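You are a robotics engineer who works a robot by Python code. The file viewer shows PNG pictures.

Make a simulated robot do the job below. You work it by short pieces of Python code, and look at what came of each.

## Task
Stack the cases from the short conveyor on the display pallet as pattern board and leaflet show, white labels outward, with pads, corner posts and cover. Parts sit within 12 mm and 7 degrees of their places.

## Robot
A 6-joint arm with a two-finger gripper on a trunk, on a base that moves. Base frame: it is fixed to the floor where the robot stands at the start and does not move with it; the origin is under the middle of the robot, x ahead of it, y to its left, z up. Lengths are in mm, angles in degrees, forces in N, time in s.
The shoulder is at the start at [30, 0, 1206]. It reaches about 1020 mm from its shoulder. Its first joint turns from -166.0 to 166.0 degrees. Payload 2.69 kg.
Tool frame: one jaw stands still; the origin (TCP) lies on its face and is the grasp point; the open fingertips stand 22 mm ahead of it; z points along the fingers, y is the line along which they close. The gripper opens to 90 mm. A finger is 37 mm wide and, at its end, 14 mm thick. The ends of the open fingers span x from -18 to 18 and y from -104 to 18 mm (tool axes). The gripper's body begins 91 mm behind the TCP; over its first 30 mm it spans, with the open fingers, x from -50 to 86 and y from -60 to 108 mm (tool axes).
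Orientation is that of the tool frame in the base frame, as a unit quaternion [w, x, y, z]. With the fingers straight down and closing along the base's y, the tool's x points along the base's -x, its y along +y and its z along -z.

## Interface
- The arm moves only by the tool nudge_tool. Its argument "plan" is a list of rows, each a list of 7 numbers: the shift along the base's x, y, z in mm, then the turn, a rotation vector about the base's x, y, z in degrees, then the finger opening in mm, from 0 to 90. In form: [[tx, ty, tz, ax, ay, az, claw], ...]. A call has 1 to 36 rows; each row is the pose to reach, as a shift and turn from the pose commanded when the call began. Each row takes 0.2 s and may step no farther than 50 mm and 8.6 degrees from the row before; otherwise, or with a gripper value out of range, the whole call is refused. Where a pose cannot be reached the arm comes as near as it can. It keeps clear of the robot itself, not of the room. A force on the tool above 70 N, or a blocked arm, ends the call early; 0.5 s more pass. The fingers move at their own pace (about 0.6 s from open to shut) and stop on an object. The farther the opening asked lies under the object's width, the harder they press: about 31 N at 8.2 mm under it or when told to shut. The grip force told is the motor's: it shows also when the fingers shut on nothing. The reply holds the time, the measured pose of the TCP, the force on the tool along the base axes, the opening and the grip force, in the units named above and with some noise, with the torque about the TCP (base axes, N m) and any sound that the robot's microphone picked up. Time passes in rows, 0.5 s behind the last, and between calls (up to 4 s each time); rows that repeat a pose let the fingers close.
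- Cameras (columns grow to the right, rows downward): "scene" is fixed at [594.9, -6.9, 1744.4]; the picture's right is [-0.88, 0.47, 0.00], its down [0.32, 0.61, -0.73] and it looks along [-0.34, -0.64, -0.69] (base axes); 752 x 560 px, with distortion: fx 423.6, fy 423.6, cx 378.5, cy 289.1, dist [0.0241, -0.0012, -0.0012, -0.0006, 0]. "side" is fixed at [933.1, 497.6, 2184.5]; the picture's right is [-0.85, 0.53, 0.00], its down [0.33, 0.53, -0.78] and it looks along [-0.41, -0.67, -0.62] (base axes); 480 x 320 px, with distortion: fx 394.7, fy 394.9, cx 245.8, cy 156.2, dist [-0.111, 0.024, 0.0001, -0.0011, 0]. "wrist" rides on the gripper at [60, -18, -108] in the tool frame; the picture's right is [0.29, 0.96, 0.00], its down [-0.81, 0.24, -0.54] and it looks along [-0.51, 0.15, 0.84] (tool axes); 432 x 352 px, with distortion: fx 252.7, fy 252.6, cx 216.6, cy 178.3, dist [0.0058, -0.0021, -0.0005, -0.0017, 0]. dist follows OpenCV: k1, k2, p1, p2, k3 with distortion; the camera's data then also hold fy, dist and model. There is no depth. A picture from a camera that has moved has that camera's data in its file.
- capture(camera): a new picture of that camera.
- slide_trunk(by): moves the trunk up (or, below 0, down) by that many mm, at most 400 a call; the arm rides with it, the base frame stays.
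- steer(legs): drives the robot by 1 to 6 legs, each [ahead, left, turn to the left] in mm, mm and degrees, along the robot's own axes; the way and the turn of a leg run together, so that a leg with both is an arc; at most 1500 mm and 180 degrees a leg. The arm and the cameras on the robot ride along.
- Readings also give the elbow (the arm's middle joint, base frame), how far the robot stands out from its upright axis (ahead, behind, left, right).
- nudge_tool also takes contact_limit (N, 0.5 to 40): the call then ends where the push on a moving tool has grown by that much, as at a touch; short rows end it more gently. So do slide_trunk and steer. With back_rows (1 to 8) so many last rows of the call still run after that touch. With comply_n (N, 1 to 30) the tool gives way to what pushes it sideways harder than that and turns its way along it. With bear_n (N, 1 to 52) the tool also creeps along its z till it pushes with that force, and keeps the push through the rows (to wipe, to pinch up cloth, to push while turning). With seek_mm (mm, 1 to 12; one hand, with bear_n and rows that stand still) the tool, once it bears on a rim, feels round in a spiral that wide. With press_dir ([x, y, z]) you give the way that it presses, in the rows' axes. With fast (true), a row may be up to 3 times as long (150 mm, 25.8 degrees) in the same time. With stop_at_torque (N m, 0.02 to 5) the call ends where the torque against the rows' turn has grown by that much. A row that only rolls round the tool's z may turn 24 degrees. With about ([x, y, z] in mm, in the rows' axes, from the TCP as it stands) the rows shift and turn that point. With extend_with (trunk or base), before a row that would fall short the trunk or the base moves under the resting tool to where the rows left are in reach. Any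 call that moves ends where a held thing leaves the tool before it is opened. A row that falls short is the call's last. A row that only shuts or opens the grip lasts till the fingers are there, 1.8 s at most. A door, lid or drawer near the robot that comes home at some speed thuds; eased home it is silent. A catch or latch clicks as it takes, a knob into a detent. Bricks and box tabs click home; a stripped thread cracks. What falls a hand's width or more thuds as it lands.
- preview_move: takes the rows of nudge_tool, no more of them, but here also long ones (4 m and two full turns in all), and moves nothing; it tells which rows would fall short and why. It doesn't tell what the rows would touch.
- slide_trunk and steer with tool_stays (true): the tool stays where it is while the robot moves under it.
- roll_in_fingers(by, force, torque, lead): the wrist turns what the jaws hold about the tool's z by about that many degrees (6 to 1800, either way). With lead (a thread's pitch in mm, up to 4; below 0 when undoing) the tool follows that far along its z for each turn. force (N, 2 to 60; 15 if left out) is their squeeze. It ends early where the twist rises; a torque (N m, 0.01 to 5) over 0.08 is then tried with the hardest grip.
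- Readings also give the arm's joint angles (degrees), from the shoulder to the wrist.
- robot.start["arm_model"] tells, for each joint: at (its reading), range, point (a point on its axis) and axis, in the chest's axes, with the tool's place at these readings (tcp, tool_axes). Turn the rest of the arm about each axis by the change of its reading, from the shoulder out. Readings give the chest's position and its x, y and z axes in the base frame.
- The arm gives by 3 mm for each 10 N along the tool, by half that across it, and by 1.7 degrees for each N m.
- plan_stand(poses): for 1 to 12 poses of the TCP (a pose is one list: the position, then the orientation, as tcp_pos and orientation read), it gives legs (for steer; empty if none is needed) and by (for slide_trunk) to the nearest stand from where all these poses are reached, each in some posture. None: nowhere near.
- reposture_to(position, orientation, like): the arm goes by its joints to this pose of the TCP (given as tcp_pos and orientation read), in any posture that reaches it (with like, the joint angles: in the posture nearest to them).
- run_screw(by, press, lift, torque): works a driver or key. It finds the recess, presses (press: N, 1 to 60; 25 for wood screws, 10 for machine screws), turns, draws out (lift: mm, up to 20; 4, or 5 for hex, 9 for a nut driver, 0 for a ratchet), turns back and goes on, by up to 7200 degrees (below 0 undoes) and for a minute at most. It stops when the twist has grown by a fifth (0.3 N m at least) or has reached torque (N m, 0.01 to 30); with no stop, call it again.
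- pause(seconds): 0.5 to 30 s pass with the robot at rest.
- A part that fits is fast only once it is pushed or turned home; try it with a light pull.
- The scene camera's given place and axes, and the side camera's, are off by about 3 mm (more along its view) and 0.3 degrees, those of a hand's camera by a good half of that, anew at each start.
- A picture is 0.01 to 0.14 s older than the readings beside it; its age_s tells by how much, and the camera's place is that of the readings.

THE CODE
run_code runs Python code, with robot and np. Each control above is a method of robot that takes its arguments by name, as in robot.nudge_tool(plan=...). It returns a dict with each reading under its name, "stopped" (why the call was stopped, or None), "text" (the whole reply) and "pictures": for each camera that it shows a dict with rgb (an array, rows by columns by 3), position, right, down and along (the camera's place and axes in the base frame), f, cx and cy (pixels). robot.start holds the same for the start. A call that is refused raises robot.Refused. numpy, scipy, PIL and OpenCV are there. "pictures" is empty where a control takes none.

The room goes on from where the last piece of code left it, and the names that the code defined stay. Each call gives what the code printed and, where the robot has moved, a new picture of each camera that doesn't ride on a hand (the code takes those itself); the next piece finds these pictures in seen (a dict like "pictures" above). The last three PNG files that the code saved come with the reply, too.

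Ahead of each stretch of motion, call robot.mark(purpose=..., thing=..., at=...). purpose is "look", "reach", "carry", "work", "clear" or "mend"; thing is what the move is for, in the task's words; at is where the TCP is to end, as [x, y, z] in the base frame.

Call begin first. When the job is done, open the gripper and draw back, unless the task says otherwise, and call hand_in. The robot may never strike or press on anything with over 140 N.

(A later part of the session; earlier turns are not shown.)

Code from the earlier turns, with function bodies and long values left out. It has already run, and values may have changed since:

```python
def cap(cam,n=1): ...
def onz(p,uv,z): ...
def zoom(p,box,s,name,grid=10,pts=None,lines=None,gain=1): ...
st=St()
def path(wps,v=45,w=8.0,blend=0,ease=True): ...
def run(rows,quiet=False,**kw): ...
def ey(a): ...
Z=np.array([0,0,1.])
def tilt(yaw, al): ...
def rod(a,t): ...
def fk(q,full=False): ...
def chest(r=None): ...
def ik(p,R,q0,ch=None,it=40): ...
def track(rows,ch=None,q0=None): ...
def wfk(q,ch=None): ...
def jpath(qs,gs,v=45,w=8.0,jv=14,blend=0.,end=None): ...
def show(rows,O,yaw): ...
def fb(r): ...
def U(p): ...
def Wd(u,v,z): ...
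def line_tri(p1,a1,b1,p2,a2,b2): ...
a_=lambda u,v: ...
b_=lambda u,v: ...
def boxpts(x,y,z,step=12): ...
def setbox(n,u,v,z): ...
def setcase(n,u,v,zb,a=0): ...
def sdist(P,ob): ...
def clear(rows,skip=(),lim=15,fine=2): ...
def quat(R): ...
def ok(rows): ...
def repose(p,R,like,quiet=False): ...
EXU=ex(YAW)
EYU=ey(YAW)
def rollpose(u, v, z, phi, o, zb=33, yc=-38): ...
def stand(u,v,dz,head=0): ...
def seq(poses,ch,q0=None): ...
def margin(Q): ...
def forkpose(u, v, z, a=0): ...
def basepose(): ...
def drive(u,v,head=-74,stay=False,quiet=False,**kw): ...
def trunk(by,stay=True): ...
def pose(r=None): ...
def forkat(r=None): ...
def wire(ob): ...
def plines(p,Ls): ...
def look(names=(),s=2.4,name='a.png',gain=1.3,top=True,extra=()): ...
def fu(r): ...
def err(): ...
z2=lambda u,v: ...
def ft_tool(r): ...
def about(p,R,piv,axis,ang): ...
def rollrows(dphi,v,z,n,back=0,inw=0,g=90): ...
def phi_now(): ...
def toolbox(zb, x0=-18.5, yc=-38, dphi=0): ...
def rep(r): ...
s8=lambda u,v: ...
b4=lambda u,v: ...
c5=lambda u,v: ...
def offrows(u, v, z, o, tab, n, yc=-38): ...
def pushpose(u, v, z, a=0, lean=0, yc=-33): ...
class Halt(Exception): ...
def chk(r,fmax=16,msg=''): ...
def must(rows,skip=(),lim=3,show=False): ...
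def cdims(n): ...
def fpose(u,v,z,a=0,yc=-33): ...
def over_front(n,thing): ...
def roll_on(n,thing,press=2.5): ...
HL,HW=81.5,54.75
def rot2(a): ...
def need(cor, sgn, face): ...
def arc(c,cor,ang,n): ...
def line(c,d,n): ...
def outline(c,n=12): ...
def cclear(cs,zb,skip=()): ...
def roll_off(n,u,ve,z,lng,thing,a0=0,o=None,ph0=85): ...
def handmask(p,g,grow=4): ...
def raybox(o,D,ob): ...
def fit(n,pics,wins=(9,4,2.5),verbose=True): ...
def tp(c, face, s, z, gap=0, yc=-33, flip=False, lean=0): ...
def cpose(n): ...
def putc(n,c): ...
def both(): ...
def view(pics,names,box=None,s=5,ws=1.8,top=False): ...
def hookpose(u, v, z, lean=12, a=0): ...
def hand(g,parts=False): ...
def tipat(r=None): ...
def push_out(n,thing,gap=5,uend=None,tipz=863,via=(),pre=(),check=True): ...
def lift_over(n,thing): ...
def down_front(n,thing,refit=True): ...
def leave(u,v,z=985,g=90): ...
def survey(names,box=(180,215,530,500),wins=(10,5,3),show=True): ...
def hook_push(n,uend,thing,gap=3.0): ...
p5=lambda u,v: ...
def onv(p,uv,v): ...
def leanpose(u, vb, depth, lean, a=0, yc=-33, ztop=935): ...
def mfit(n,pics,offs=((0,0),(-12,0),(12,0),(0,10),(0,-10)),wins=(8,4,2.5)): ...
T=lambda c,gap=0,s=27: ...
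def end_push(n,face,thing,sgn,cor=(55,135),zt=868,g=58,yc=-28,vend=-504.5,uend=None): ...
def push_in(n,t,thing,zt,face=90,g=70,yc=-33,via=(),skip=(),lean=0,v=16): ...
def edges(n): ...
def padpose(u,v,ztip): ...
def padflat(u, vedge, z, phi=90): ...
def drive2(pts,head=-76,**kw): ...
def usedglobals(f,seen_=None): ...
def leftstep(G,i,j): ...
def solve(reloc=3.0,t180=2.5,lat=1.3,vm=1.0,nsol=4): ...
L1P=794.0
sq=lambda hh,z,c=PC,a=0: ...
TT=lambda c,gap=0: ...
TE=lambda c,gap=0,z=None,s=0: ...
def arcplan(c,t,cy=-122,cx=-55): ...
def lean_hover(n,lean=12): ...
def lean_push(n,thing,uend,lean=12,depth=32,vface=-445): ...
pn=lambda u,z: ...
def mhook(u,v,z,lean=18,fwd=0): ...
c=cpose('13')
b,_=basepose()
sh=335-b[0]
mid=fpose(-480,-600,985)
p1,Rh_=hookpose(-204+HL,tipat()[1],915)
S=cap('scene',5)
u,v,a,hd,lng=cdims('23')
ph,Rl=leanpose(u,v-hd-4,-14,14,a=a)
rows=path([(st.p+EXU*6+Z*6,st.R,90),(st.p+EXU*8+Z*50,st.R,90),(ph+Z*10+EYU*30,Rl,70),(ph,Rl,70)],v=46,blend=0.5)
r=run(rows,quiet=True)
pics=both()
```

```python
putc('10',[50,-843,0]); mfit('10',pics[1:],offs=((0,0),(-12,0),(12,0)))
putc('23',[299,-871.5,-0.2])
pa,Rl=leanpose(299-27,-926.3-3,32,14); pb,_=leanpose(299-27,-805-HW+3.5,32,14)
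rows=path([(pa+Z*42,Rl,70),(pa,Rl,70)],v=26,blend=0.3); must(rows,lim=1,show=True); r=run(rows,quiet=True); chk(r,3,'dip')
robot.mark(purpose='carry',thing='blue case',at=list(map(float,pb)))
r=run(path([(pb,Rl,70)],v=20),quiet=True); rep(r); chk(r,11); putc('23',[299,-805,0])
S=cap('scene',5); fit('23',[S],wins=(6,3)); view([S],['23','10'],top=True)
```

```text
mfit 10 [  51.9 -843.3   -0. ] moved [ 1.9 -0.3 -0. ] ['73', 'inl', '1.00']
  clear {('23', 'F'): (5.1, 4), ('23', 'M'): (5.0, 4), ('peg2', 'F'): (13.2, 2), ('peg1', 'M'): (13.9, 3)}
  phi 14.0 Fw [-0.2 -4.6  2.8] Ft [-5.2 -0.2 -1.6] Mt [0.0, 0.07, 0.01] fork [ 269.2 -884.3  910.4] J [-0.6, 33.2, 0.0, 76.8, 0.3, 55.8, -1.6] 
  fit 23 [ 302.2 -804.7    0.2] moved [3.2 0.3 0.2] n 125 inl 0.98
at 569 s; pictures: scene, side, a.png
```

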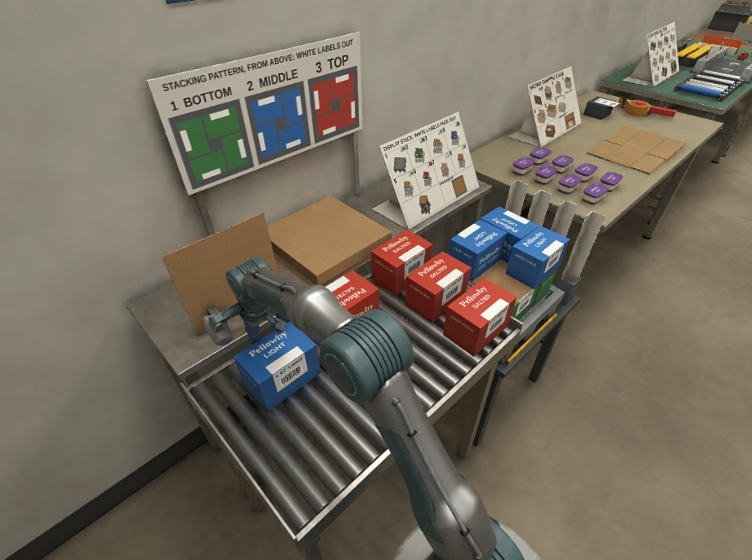

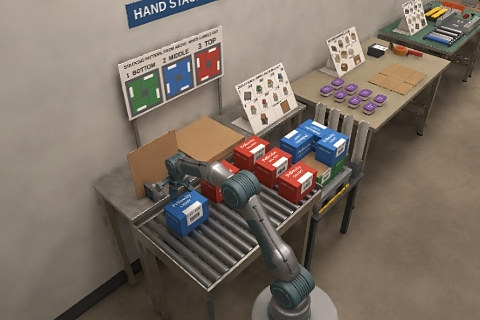

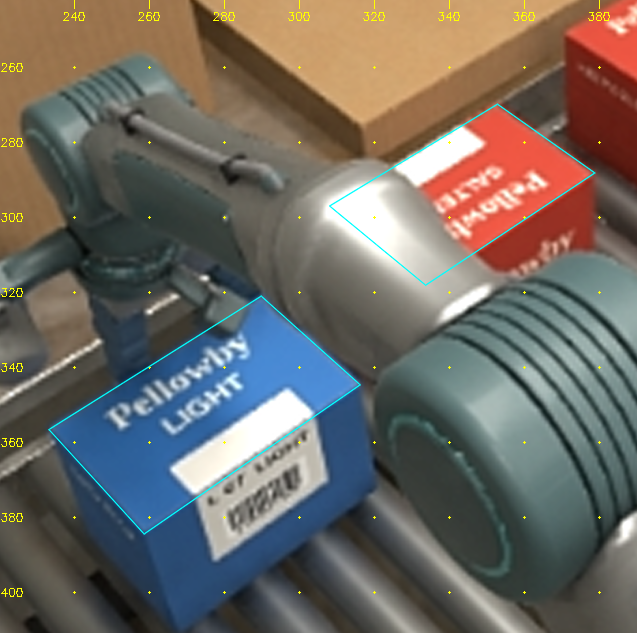

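```python
TC=lambda c,gap=0,s=-27,z=866:(*tp(c,270,s,z,gap,flip=True),70)
c0=cpose('23'); cs=arc(c0,(103,33),-45,12)
rows=path([(st.p-EYU*6+Z*1,st.R,70),TC(c0,5,z=895),TC(c0,3)],v=24,w=6,blend=0.4); must(rows,lim=0.5,show=True)
r2=[TC(c0,0)]+[TC(x) for x in cs]; must(rows+r2,skip=['23']); print(cclear(cs,822,skip=['23']),margin(track(rows+r2)))
r=run(rows,quiet=True); chk(r,4)
robot.mark(purpose='carry',thing='blue case',at=list(map(float,r2[-1][0])))
r=run(r2,quiet=True); rep(r); chk(r,9); putc('23',cs[-1])
pics=both(); mfit('23',pics[1:]); view(pics,['23'])
```

```text
clear {('23', 'F'): (1.7, 0), ('23', 'M'): (0.9, 0)}
{} (40, 5, 56, 0)
  phi 0.0 Fw [-0.5 -1.1  0.6] Ft [-1.1  0.4 -0.6] Mt [0.05, 0.04, 0.03] fork [ 233.5 -750.4  865. ] J [4.0, 29.3, 0.0, 89.4, 0.3, 61.2, 38.2] 
  mfit 23 [ 314.1 -725.2  -44.7] moved [ 5.4 -3.   0.1] ['154', 'inl', '1.00']
at 574 s; pictures: scene, side, a.png
```

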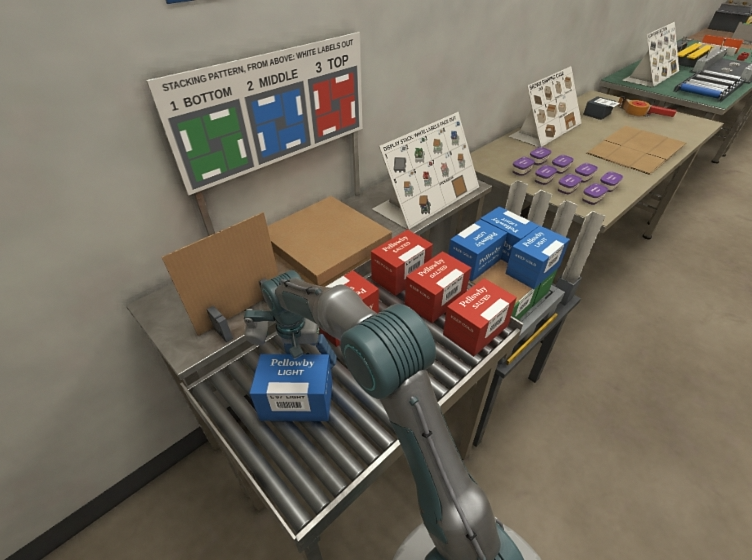

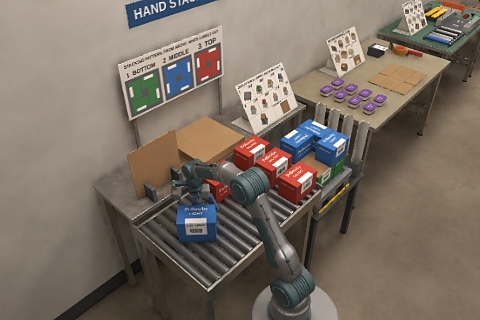

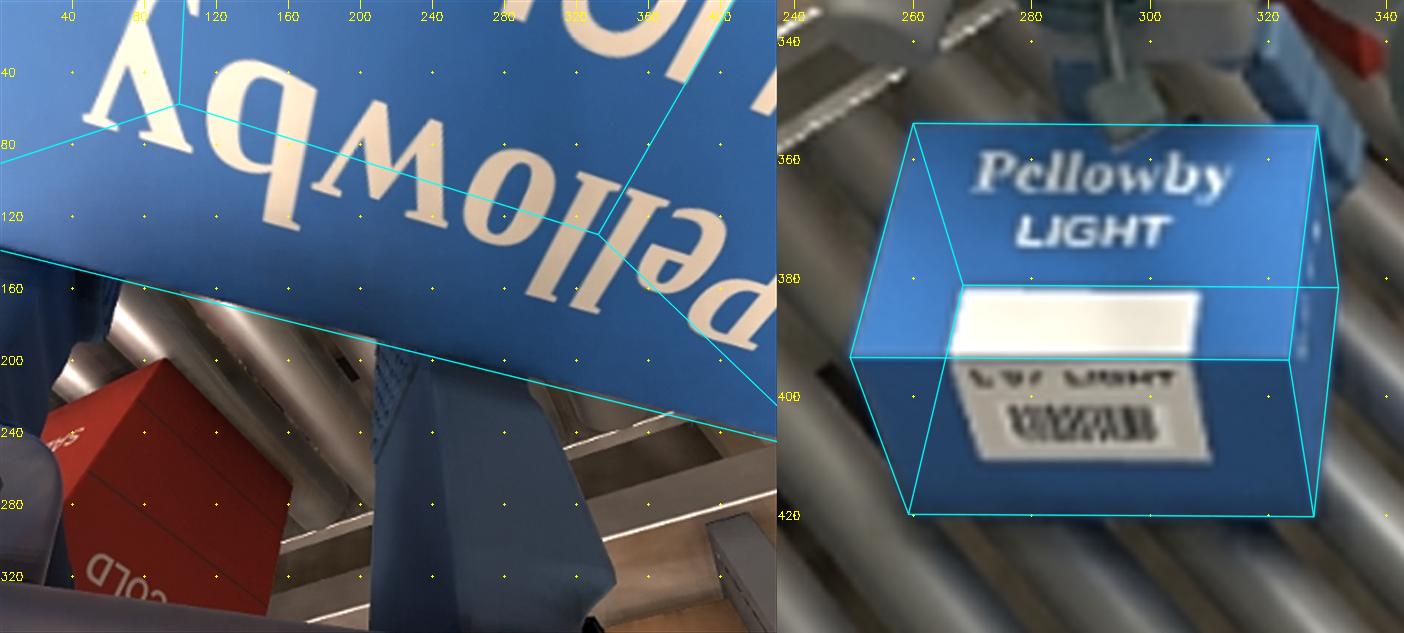

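```python
end_push('23',0,'blue case',-1)
c=cpose('23')
robot.mark(purpose='reach',thing='blue case',at=list(map(float,fpose(c[0],-400,828,0,-31)[0])))
up=st.p-EYU*5; up[2]=962+22
rows=path([(st.p-EYU*5+Z*8,st.R,st.g),(up,st.R,66)],v=44,blend=0.4); must(rows,lim=0.5); r=run(rows,quiet=True); chk(r,4)
S=cap('scene',5); fit('23',[S],wins=(8,4,2.5)); view([S],['23'])
```

```text
after turn [ 235.1 -647.5    0. ]
  clear {('23', 'F'): (3.7, 0), ('23', 'M'): (3.6, 0)}
{}
  phi 0.1 Fw [ 0.  -1.  -0.2] Ft [-0.  -1.   0.2] Mt [0.04, 0.02, -0.02] fork [ 335.8 -512.9  869.3] J [-5.2, -10.0, 0.0, 141.0, -0.3, 48.9, -86.8] 
  fit 23 too few edges
at 585 s; pictures: scene, side, a.png
```

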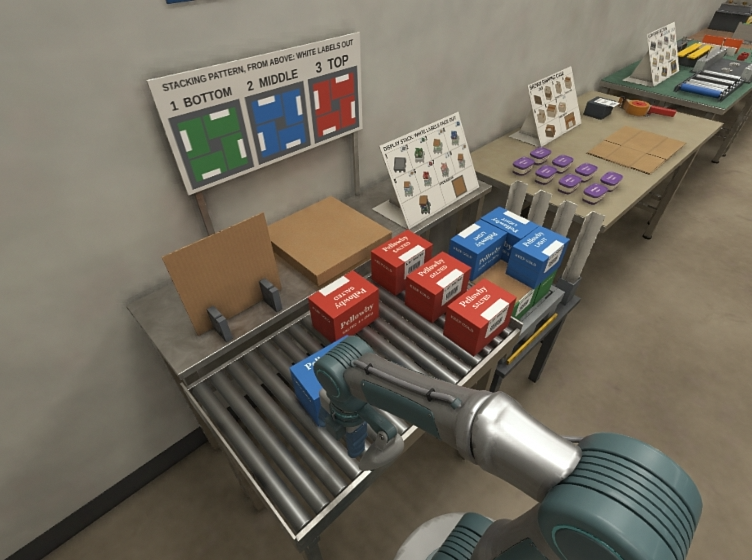

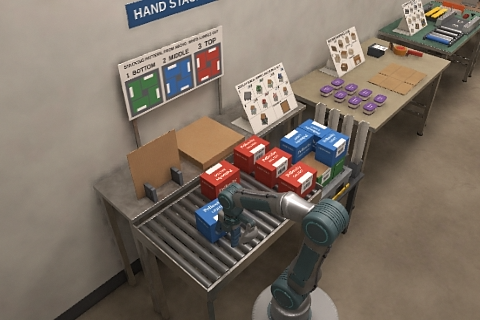

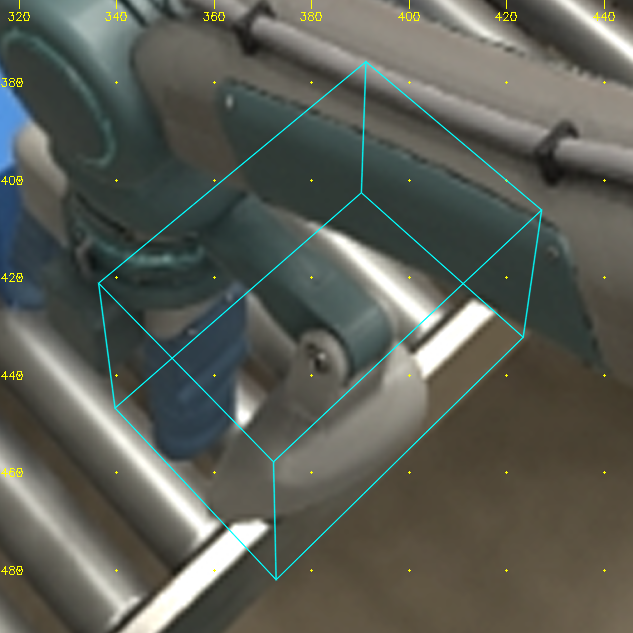

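```python
putc('23',[235,-645,0])
TN=lambda c,gap=0,s=28,z=866:(*tp(c,90,s,z,gap),70)
c0=cpose('23')
robot.mark(purpose='mend',thing='blue case',at=list(map(float,TN(c0)[0])))
rows=path([TN(c0,22,z=960)],v=44,w=8.3); must(rows,lim=3,show=True); print(margin(track(rows))); r=run(rows,quiet=True); chk(r,4)
pics=both(); mfit('23',pics[:1],offs=((0,0),(-10,0),(10,0),(0,10),(0,-10),(0,20))); view(pics,['23'])
```

```text
clear {}
(17, 3, 64, 0)
  mfit 23 [ 231.4 -654.9   -5.3] moved [-3.6 -9.9 -5.3] ['35', 'inl', '0.74']
at 588 s; pictures: scene, side, a.png
```

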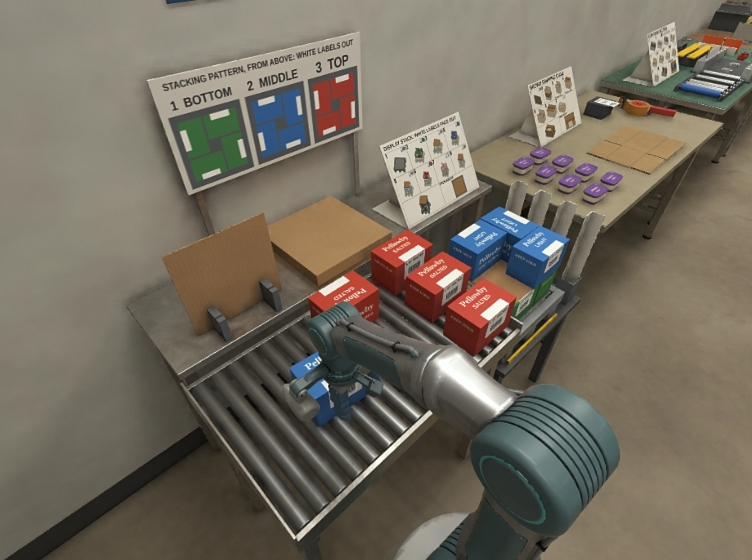

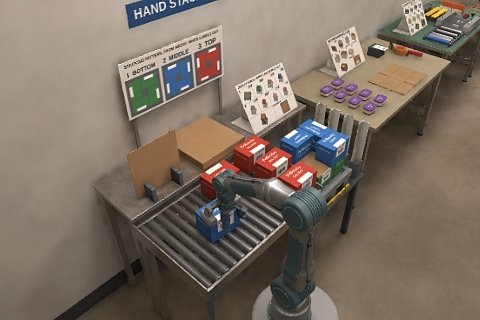

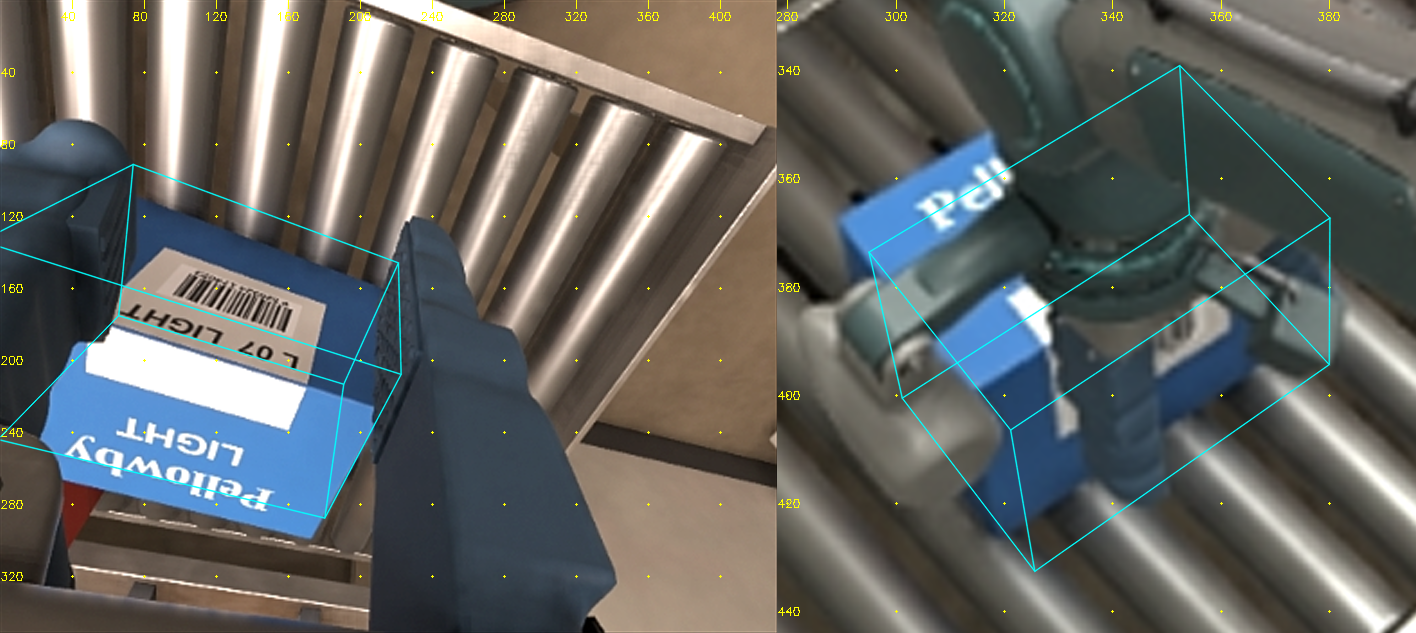

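```python
print(U(onz(pics[1],[(289.5,367),(314.5,398.5)],935)),U(onz(pics[0],[(171,298)],935)))
putc('23',[232,-677,-5]); fit('23',pics,wins=(8,4,2.5)); view(pics,['23'])
```

```text
[[ 305.9 -740.2  935. ]
 [ 315.9 -633.2  935. ]] [[ 302.3 -736.6  935. ]]
  fit 23 [ 229.6 -675.2   -6.6] moved [-2.4  1.8 -1.6] n 83 inl 0.87
at 588 s; pictures: a.png
```

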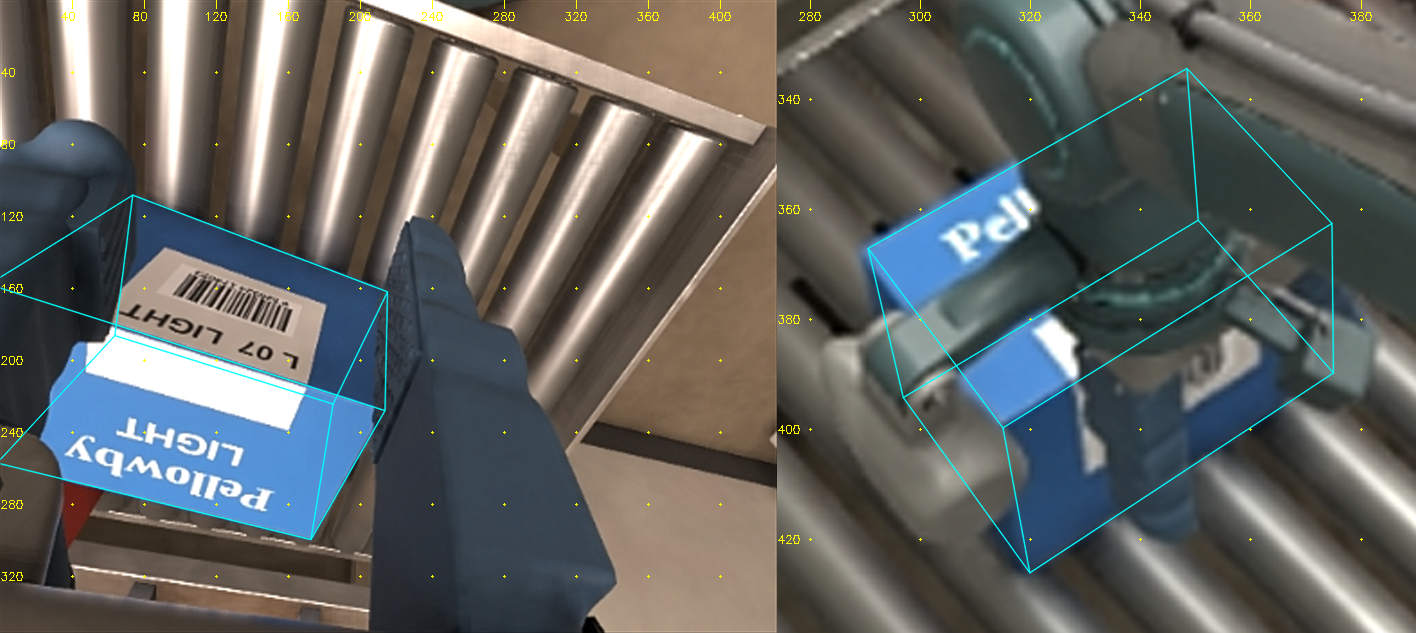

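```python
c0=cpose('23'); cs=arc(c0,(-103,-33),-42,11)
rows=path([TN(c0,8,z=945),TN(c0,4)],v=36,blend=0.4); must(rows,lim=1,show=True)
r2=[TN(c0,0)]+[TN(x) for x in cs]; must(rows+r2,skip=['23']); print(cclear(cs,822,skip=['23']),margin(track(rows+r2)))
r=run(rows,quiet=True); chk(r,4)
robot.mark(purpose='carry',thing='blue case',at=list(map(float,r2[-1][0])))
r=run(r2,quiet=True); rep(r); chk(r,9); putc('23',cs[-1])
pics=both(); mfit('23',pics[1:]); view(pics,['23'])
```

```text
clear {('23', 'F'): (3.7, 5), ('23', 'M'): (3.7, 5)}
{'10': 32.2} (25, 3, 50, 0)
  phi -0.4 Fw [1.  3.4 0.2] Ft [ 2.9 -1.9 -0.2] Mt [0.04, 0.02, 0.28] fork [ 287.3 -721.3  867.7] J [-1.0, 25.5, 0.0, 95.5, 0.1, 59.1, 47.7] 
  mfit 23 None moved
at 593 s; pictures: scene, side, a.png
```

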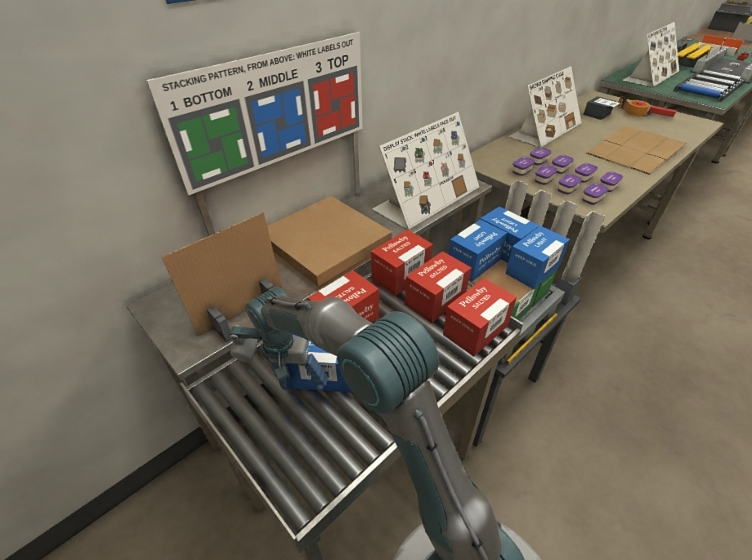

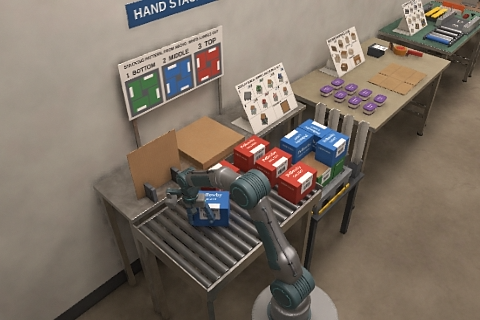

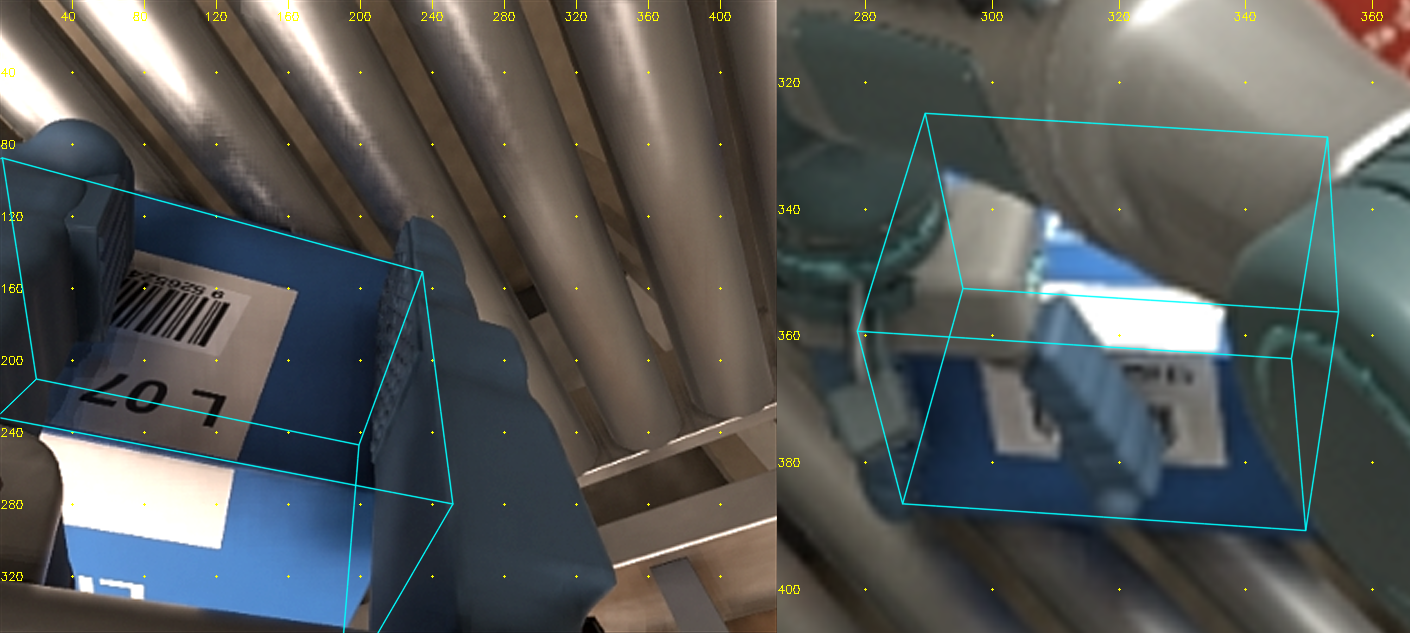

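```python
def end_push2(n,face,thing,tgt,back,cor=(55,135),zt=868,g=58,yc=-28,vend=-504.5,uend=None):
    Te=lambda c,gap=0:(*tp(c,face,0,zt,gap,yc,flip=True),g)
    c=cpose(n); pa,Ra,_=Te(c,8); b=st.p+st.R[:,0]*back*6+Z*6; up=b.copy(); up[2]=955+22
    robot.mark(purpose='reach',thing=thing,at=list(map(float,pa)))
    rows=path([(b,st.R,st.g),(up,st.R,st.g),(pa+Z*85,Ra,g)],v=42,w=8.3,blend=0.45); must(rows,lim=1,show=True)
    r=run(rows,quiet=True); chk(r,4,'hover')
    pics=both(); x=fit(n,pics[:1],wins=(7,3))
    if x is None or np.abs(x-c).max()>10: view(pics,[n]); putc(n,c); raise Halt('fit')
    c=cpose(n); da=tgt-c[2]; k=1 if face==180 else -1
    s=arc(c,(cor[0]*k,cor[1]*k*np.sign(da)),da,max(1,int(abs(da)/4)))
    e=np.array([s[-1][0] if uend is None else uend,vend,tgt]); print('  after turn',s[-1]); assert s[-1][1]<vend-3
    s=s+line(s[-1],e,max(2,int(np.linalg.norm(e-s[-1])/14)))
    rows=path([Te(c,4)],v=36); must(rows,lim=1); r2=[Te(c,0)]+[Te(x) for x in s]; must(rows+r2,skip=[n]); print(cclear(s,822,skip=[n]),margin(track(rows+r2)))
    r=run(rows,quiet=True); chk(r,4,'behind')
    robot.mark(purpose='carry',thing=thing,at=list(map(float,r2[-1][0])))
    r=run(r2,quiet=True); rep(r); chk(r,9); putc(n,e)
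end_push2('23',0,'blue case',-90,+1)
pics=both(); view(pics,['23'])
```

```text
clear {('23', 'F'): (2.1, 0), ('23', 'M'): (2.1, 0)}
  fit 23 [ 212.5 -753.8  -48. ] moved [-3.8 -2.3  0.6] n 27 inl 0.56
  after turn [ 141.1 -677.6  -90. ]
every row is in reach {('10', 'M'): (-27.6, 13)}
Traceback (most recent call last):
  File "code165", line 17, in <module>
    end_push2('23',0,'blue case',-90,+1)
    ~~~~~~~~~^^^^^^^^^^^^^^^^^^^^^^^^^^^
  File "code165", line 13, in end_push2
    rows=path([Te(c,4)],v=36); must(rows,lim=1); r2=[Te(c,0)]+[Te(x) for x in s]; must(rows+r2,skip=[n]); print(cclear(s,822,skip=[n]),margin(track(rows+r2)))
                                                                                  ~~~~^^^^^^^^^^^^^^^^^^
  File "code52", line 9, in must
    if not t.startswith('every') or bad: print(t,bad); raise Halt('path')
                                                       ^^^^^^^^^^^^^^^^^^
Halt: path
at 596 s; pictures: scene, side
```

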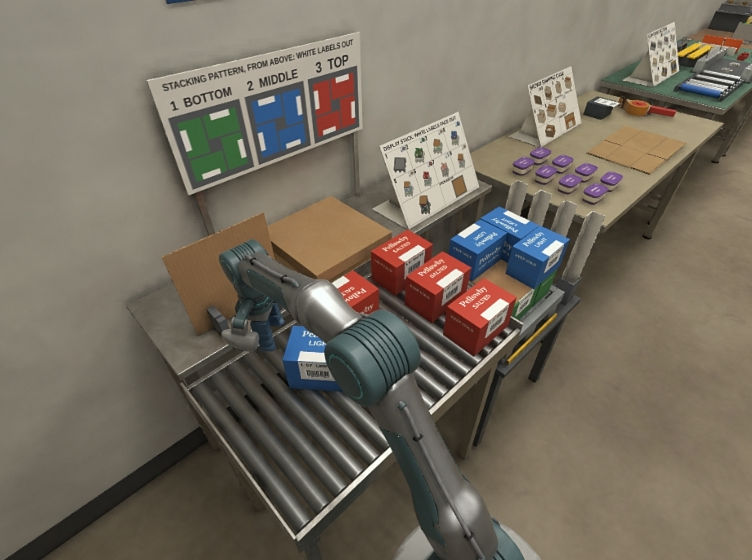

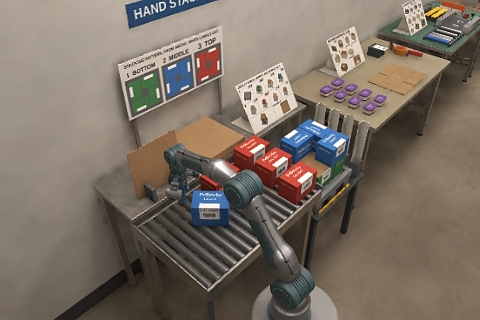

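```python
Te=lambda c,gap=0:(*tp(c,0,0,868,gap,-28,flip=True),58)
c=cpose('23')
for d in(20,30,40,50):
  for cy in(135,160):
    cA=c+np.r_[rot2(c[2])@np.array([-d,0]),0]; s=line(c,cA,3)+arc(cA,(-55,cy),-90-c[2],10); e=np.array([s[-1][0],-504.5,-90]); s+=line(s[-1],e,10)
    print(d,cy,s[12],clear([Te(c,4)]+[Te(x) for x in s],skip=['23'],lim=30),cclear(s,822,skip=['23']))
```

```text
20 135 [ 127.8 -662.8  -90. ] {('10', 'M'): (-24.7, 11), ('10', 'F'): (23.4, 13)} {'10': -4.4}
20 160 [ 121.3 -646.1  -90. ] {('10', 'M'): (-19.1, 10), ('10', 'F'): (28.7, 13)} {'10': -3.7}
30 135 [ 121.1 -655.3  -90. ] {('10', 'M'): (-23.0, 10), ('10', 'F'): (21.4, 13)} {'10': -5.6}
30 160 [ 114.7 -638.6  -90. ] {('10', 'M'): (-17.8, 10)} {'10': 0.9}
40 135 [ 114.4 -647.9  -90. ] {('10', 'M'): (-20.7, 10), ('10', 'F'): (23.7, 13)} {'10': -0.7}
40 160 [ 108.  -631.2  -90. ] {('10', 'M'): (-16.4, 9)} {'10': -1.7}
50 135 [ 107.7 -640.5  -90. ] {('10', 'M'): (-18.4, 9), ('10', 'F'): (26.8, 12)} {'10': -0.9}
50 160 [ 101.3 -623.7  -90. ] {('10', 'M'): (-14.4, 9)} {'10': 4.7}
at 596 s; pictures: none, as the robot has not moved
```

```python
for d,ang in[(70,12),(80,12),(90,12),(100,12),(80,15),(100,0)]:
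  for cor in[(-55,135),(-55,160),(-70,140)]:
    cA=c+np.r_[rot2(c[2]-ang)@np.array([-d,0]),0]; s=line(c,cA,6)+arc(cA,cor,-90-c[2],10); e=np.array([s[-1][0],-504.5,-90]); s+=line(s[-1],e,6)
    print(d,ang,cor,s[15],clear([Te(c,4)]+[Te(x) for x in s],skip=['23'],lim=30),cclear(s,822,skip=['23']))
```

```text
70 12 (-55, 135) [ 106.2 -617.   -90. ] {('10', 'M'): (-4.1, 11)} {'10': 17.5}
70 12 (-55, 160) [  99.8 -600.3  -90. ] {('10', 'M'): (-1.1, 11)} {'10': 20.3}
70 12 (-70, 140) [  94.9 -617.5  -90. ] {('10', 'M'): (-5.4, 11)} {'10': 15.1}
80 12 (-55, 135) [ 101.2 -608.3  -90. ] {('10', 'M'): (0.6, 11)} {'10': 23.9}
80 12 (-55, 160) [  94.8 -591.6  -90. ] {('10', 'M'): (2.8, 10)} {'10': 26.7}
80 12 (-70, 140) [  89.9 -608.8  -90. ] {('10', 'M'): (-0.8, 10)} {'10': 22.5}
90 12 (-55, 135) [  96.2 -599.7  -90. ] {('10', 'M'): (5.4, 10)} {'10': 29.7}
90 12 (-55, 160) [  89.8 -583.   -90. ] {('10', 'M'): (8.3, 10)} {'10': 30.7}
90 12 (-70, 140) [  84.9 -600.2  -90. ] {('10', 'M'): (3.7, 10)} {'10': 28.0}
100 12 (-55, 135) [  91.2 -591.   -90. ] {('10', 'M'): (11.0, 10)} {'10': 31.0}
100 12 (-55, 160) [  84.8 -574.3  -90. ] {('10', 'M'): (14.4, 9)} {'10': 31.0}
100 12 (-70, 140) [  79.9 -591.5  -90. ] {('10', 'M'): (9.6, 10)} {'10': 31.0}
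80 15 (-55, 135) [ 104.9 -606.3  -90. ] {('10', 'M'): (2.6, 11)} {'10': 26.7}
80 15 (-55, 160) [  98.4 -589.6  -90. ] {('10', 'M'): (5.8, 10)} {'10': 30.3}
80 15 (-70, 140) [  93.5 -606.8  -90. ] {('10', 'M'): (1.3, 11)} {'10': 24.9}
100 0 (-55, 135) [  74.3 -603.3  -90. ] {('10', 'M'): (-4.9, 9)} {'10': 19.0}
100 0 (-55, 160) [  67.9 -586.6  -90. ] {('10', 'M'): (-0.4, 9)} {'10': 19.7}
100 0 (-70, 140) [  63.  -603.8  -90. ] {('10', 'M'): (-5.9, 9)} {'10': 18.1}
at 596 s; pictures: none, as the robot has not moved
```

```python
cA=c+np.r_[rot2(c[2]-12)@np.array([-100,0]),0]; s=line(c,cA,7)
rows=path([Te(c,4)],v=36); must(rows,lim=1); r=run(rows,quiet=True); chk(r,4,'behind')
robot.mark(purpose='carry',thing='blue case',at=list(map(float,Te([92,-504.5,-90])[0])))
r=run([Te(c,0)]+[Te(x) for x in s],quiet=True); rep(r); chk(r,9); putc('23',cA)
pics=both(); fit('23',pics,wins=(7,3)); mfit('10',pics[1:],offs=((0,0),(-15,0),(-30,0))); view(pics,['23','10'])
```

```text
phi 0.2 Fw [ 0.6 -2.2  1.1] Ft [-2.  -1.  -1.1] Mt [0.07, 0.02, -0.26] fork [ 224.6 -750.   869.3] J [5.3, 22.4, 0.0, 100.2, 0.0, 57.1, -49.9] 
  fit 23 [ 161.8 -670.4  -47.8] moved [-0.8 -3.2  0.2] n 42 inl 0.83
  mfit 10 None moved
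at 599 s; pictures: scene, side, a.png
```

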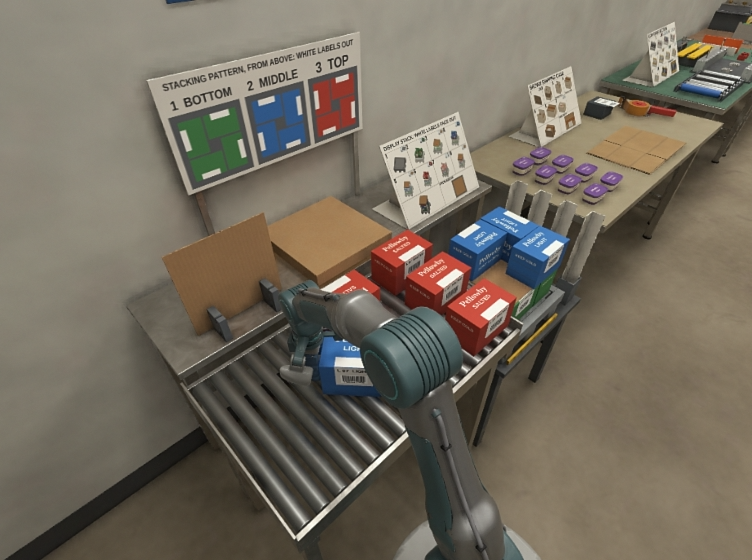

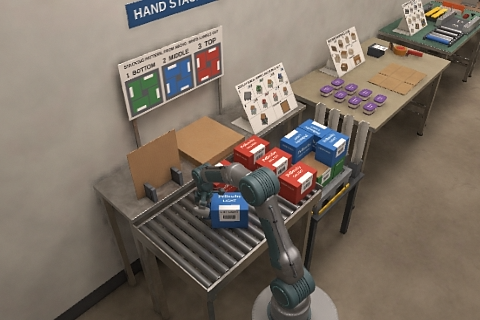

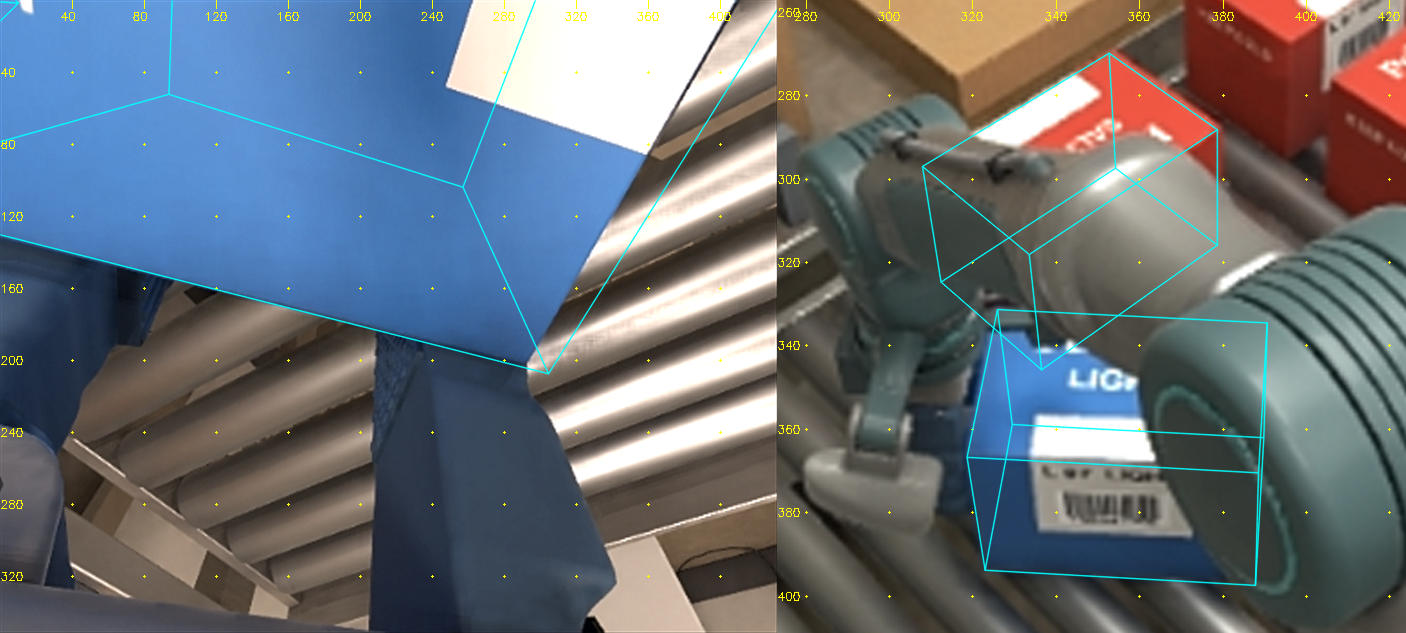

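```python
c=cpose('23'); c[:2]+=rot2(c[2])@np.array([0,-2.5])
s=arc(c,(-55,135),-90-c[2],10); e=np.array([s[-1][0],-504.5,-90]); s+=line(s[-1],e,6)
rows=[Te(c,1.5)]+[Te(x) for x in s]; must(rows,skip=['23'],show=True)
r=run(rows,quiet=True); rep(r); chk(r,9); putc('23',e)
robot.mark(purpose='reach',thing='blue case',at=list(map(float,fpose(e[0],-400,828,0,-31)[0])))
up=st.p-EYU*5; up[2]=962+22
rows=path([(st.p-EYU*5+Z*8,st.R,st.g),(up,st.R,66)],v=44,blend=0.4); must(rows,lim=0.5); r=run(rows,quiet=True); chk(r,4)
r=drive(e[0]+548,-166,-76,stay=True)
S=cap('scene',5); mfit('23',[S]); mfit('10',[S],offs=((0,0),(-15,0),(-30,0),(-45,0))); view([S],['23','10'],ws=2.2)
```

```text
clear {('10', 'M'): (5.8, 4)}
  phi -0.2 Fw [ 0.2 -4.1  1. ] Ft [-4.1  0.2 -1. ] Mt [0.02, 0.06, -0.1] fork [  77.5 -605.2  868.2] J [24.8, 13.5, 0.0, 113.6, 0.0, 52.9, -27.2] 
t 611.7 tcp [281.0, -556.7, 980.8] F [0.1, 0.0, 0.4] M [0.02, -0.04, -0.02] open 66.2 0.1 J [49.6, 38.5, 0.0, 59.0, 0.2, 82.4, -51.5] stop None
  base [ 632.3 -163.6] -75.7 tcp [ 116.7 -612.6  980.8]
  mfit 23 [  87.3 -504.6  -90.5] moved [-0.9 -0.1 -0.5] ['126', 'inl', '1.00']
  mfit 10 [  44.7 -844.     0.6] moved [-7.2 -0.7  0.6] ['60', 'inl', '1.00']
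at 612 s; pictures: scene, side, a.png
```

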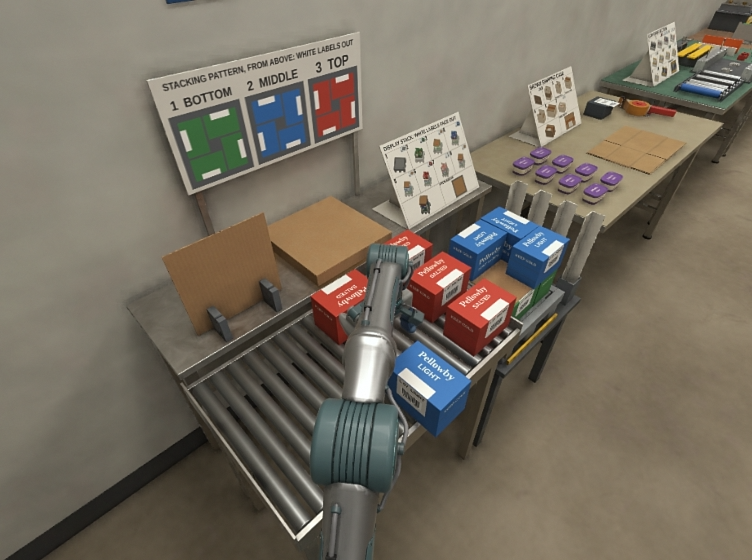

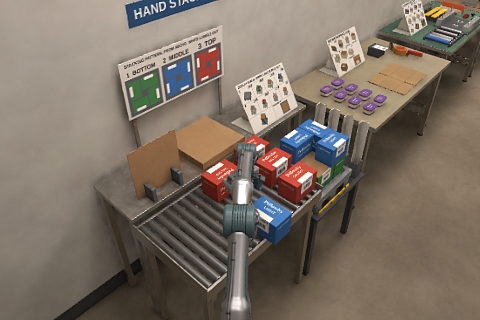

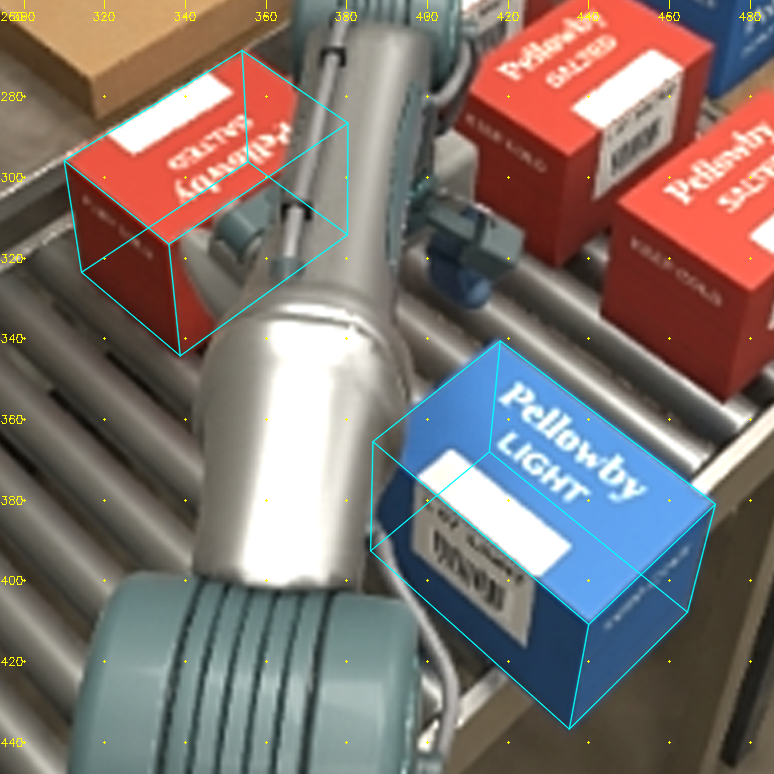

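```python
u,v,a,hd,lng=cdims('23'); p4,R4=fpose(u,v+hd+18.5+8,960,0,-31)
rows=path([(p4,R4,66)],v=44); must(rows,lim=1); r=run(rows,quiet=True); chk(r,4)
w=cap('wrist',2); x0=cpose('23'); x=fit('23',[w],wins=(6,3))
if x is None or np.abs(x-x0).max()>6: putc('23',x0); view([w],['23']); raise Halt('fit')
putc('23',[(x[0]+x0[0])/2,x[1],x[2]])
down_front('23','blue case'); roll_on('23','blue case')
UD=-433.0
robot.mark(purpose='carry',thing='blue case',at=list(map(float,rollpose(UD,-544,793,0,44,29,-31)[0])))
r=drive(118,-166,-76); rep(r)
rp_=lambda f,zb:(*rollpose(UD,-544,793,f,44,zb,-31),66)
rows=[rp_(f,np.interp(f,[0,28,50,70,85],[29.5,29,31,35,44])) for f in np.linspace(85,0,14)]
print(clear(rows,lim=25))
```

```text
fit 23 [  85.1 -504.2  -90.2] moved [-2.1  0.4  0.3] n 99 inl 0.98
  phi 0.3 Fw [-0.2  0.6  2.7] Ft [ 0.6 -0.1 -2.7] Mt [0.01, -0.08, -0.0] fork [  75.4 -402.5  826.3] J [66.7, 28.6, 0.0, 97.3, 0.3, 54.0, -68.8] stopped in row 5: the force on the tool changed by as much as was asked; the commanded pose now lies on the row's line, as far along as the tool got
  phi 39.5 Fw [-0.4  6.5 -0.4] Ft [ 5.2 -0.4 -3.8] Mt [-0.0, -0.21, 0.02] fork [  76.5 -413.9  779.9] J [82.4, 33.8, 0.0, 108.5, 56.7, 49.2, -126.9] 
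  phi 88.4 Fw [  0.    0.1 -10.7] Ft [10.7 -0.1  0.2] Mt [-0.01, -0.26, 0.34] fork [  75.2 -389.3  756.6] J [95.8, 59.4, 0.0, 103.0, 82.5, 90.7, -162.1] 
  weight 10.7 CoM y,z -32.0 -25.0
t 638.4 tcp [-282.4, -466.4, 757.1] F [0.4, 1.1, -11.3] M [-0.2, -0.41, 0.0] open 65.7 0.4 J [95.8, 59.3, 0.0, 103.1, 82.4, 90.6, -162.0] stop None
  base [ 117.5 -170.9] -75.8 tcp [-400.  -370.5  757.1]
  phi 88.4 Fw [  0.7   0.9 -11.3] Ft [11.3  0.6 -0.6] Mt [-0.01, -0.31, 0.34] fork [-438.  -392.5  756. ] J [95.8, 59.3, 0.0, 103.1, 82.4, 90.6, -162.0] 
{('11', 'F'): (24.7, 0), ('11', 'M'): (24.9, 0), ('02', 'blob'): (22.2, 13)}
at 638 s; pictures: scene, side
```

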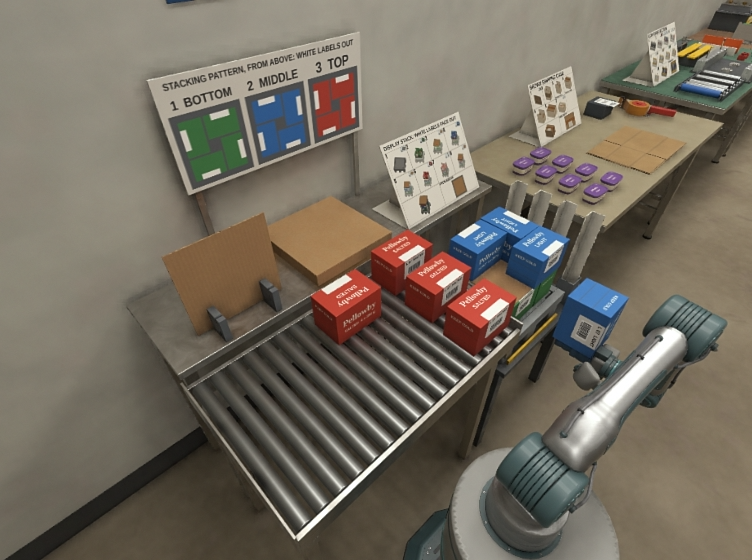

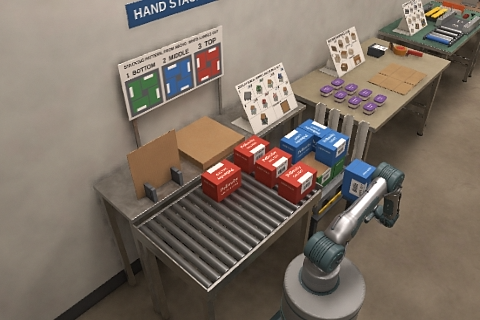

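```python
S=cap('scene',6); W=cap('wrist',2); p,R=pose()
def tbox(x,y,z):
    V=lambda i,j,k:p+R@np.array([x[i],y[j],z[k]])
    return [[V(0,0,k),V(0,1,k),V(1,1,k),V(1,0,k),V(0,0,k)] for k in(0,1)]+[[V(i,j,0),V(i,j,1)] for i in(0,1) for j in(0,1)]
L_=tbox((-18.5,-181.5),(-31-HW,-31+HW),(-85,30))
zoom(S,(540,265,640,375),8,'a.png',10,gain=1.4,lines=plines(S,L_)); zoom(W,(0,0,432,352),2,'b.png',40,gain=1.6,lines=plines(W,L_))
```

```text
at 638 s; pictures: a.png, b.png
```

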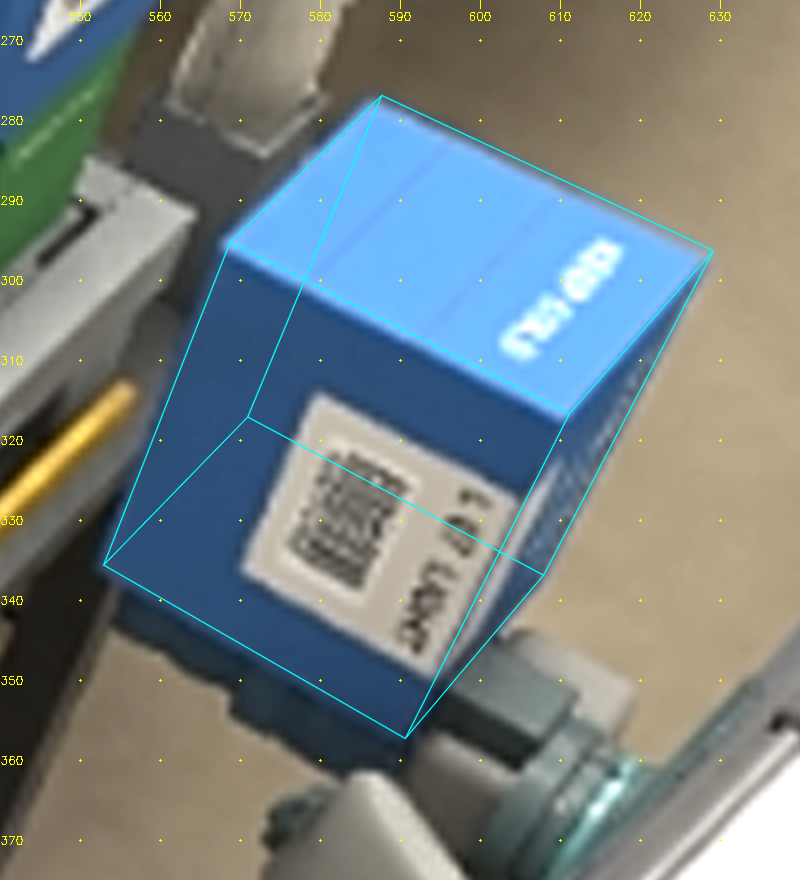

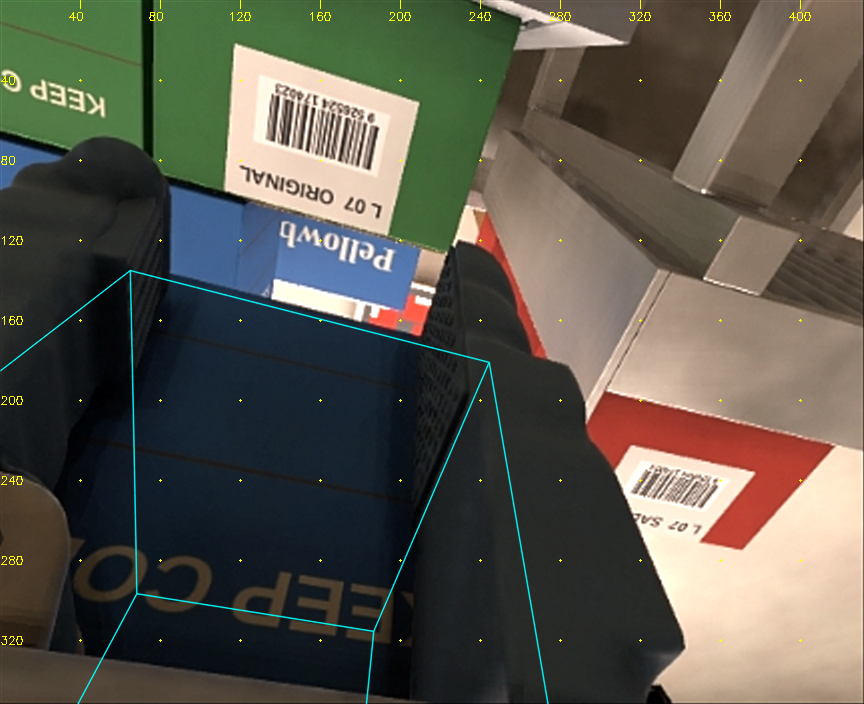

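```python
roll_off('23',-433.5,-544,793,False,'blue case',a0=-90,o=44)
setcase('23',*cpose('23')[:2],L1P+2,-90)
pics=[cap('wrist',3),cap('scene',8)]; view(pics,['23','12'],ws=2)
```

```text
joints (9, 6, 42, 0)
  phi 43.6 Fw [ 0.5  9.  -3. ] Ft [ 8.6  0.5 -4. ] Mt [-0.16, -0.1, 0.29] fork [-438.7 -491.7  756.7] J [76.3, 38.5, 0.0, 106.6, 66.5, 47.5, -130.5] 
  phi 0.1 Fw [ 1.2 -0.3  4.1] Ft [-0.3  1.1 -4.1] Mt [0.11, -0.17, 0.01] fork [-441.2 -483.9  803. ] J [59.9, 34.7, 0.0, 90.7, 0.1, 54.4, -61.8] 
  case at [-434.1 -583.4  849.5]
at 644 s; pictures: scene, side, a.png
```

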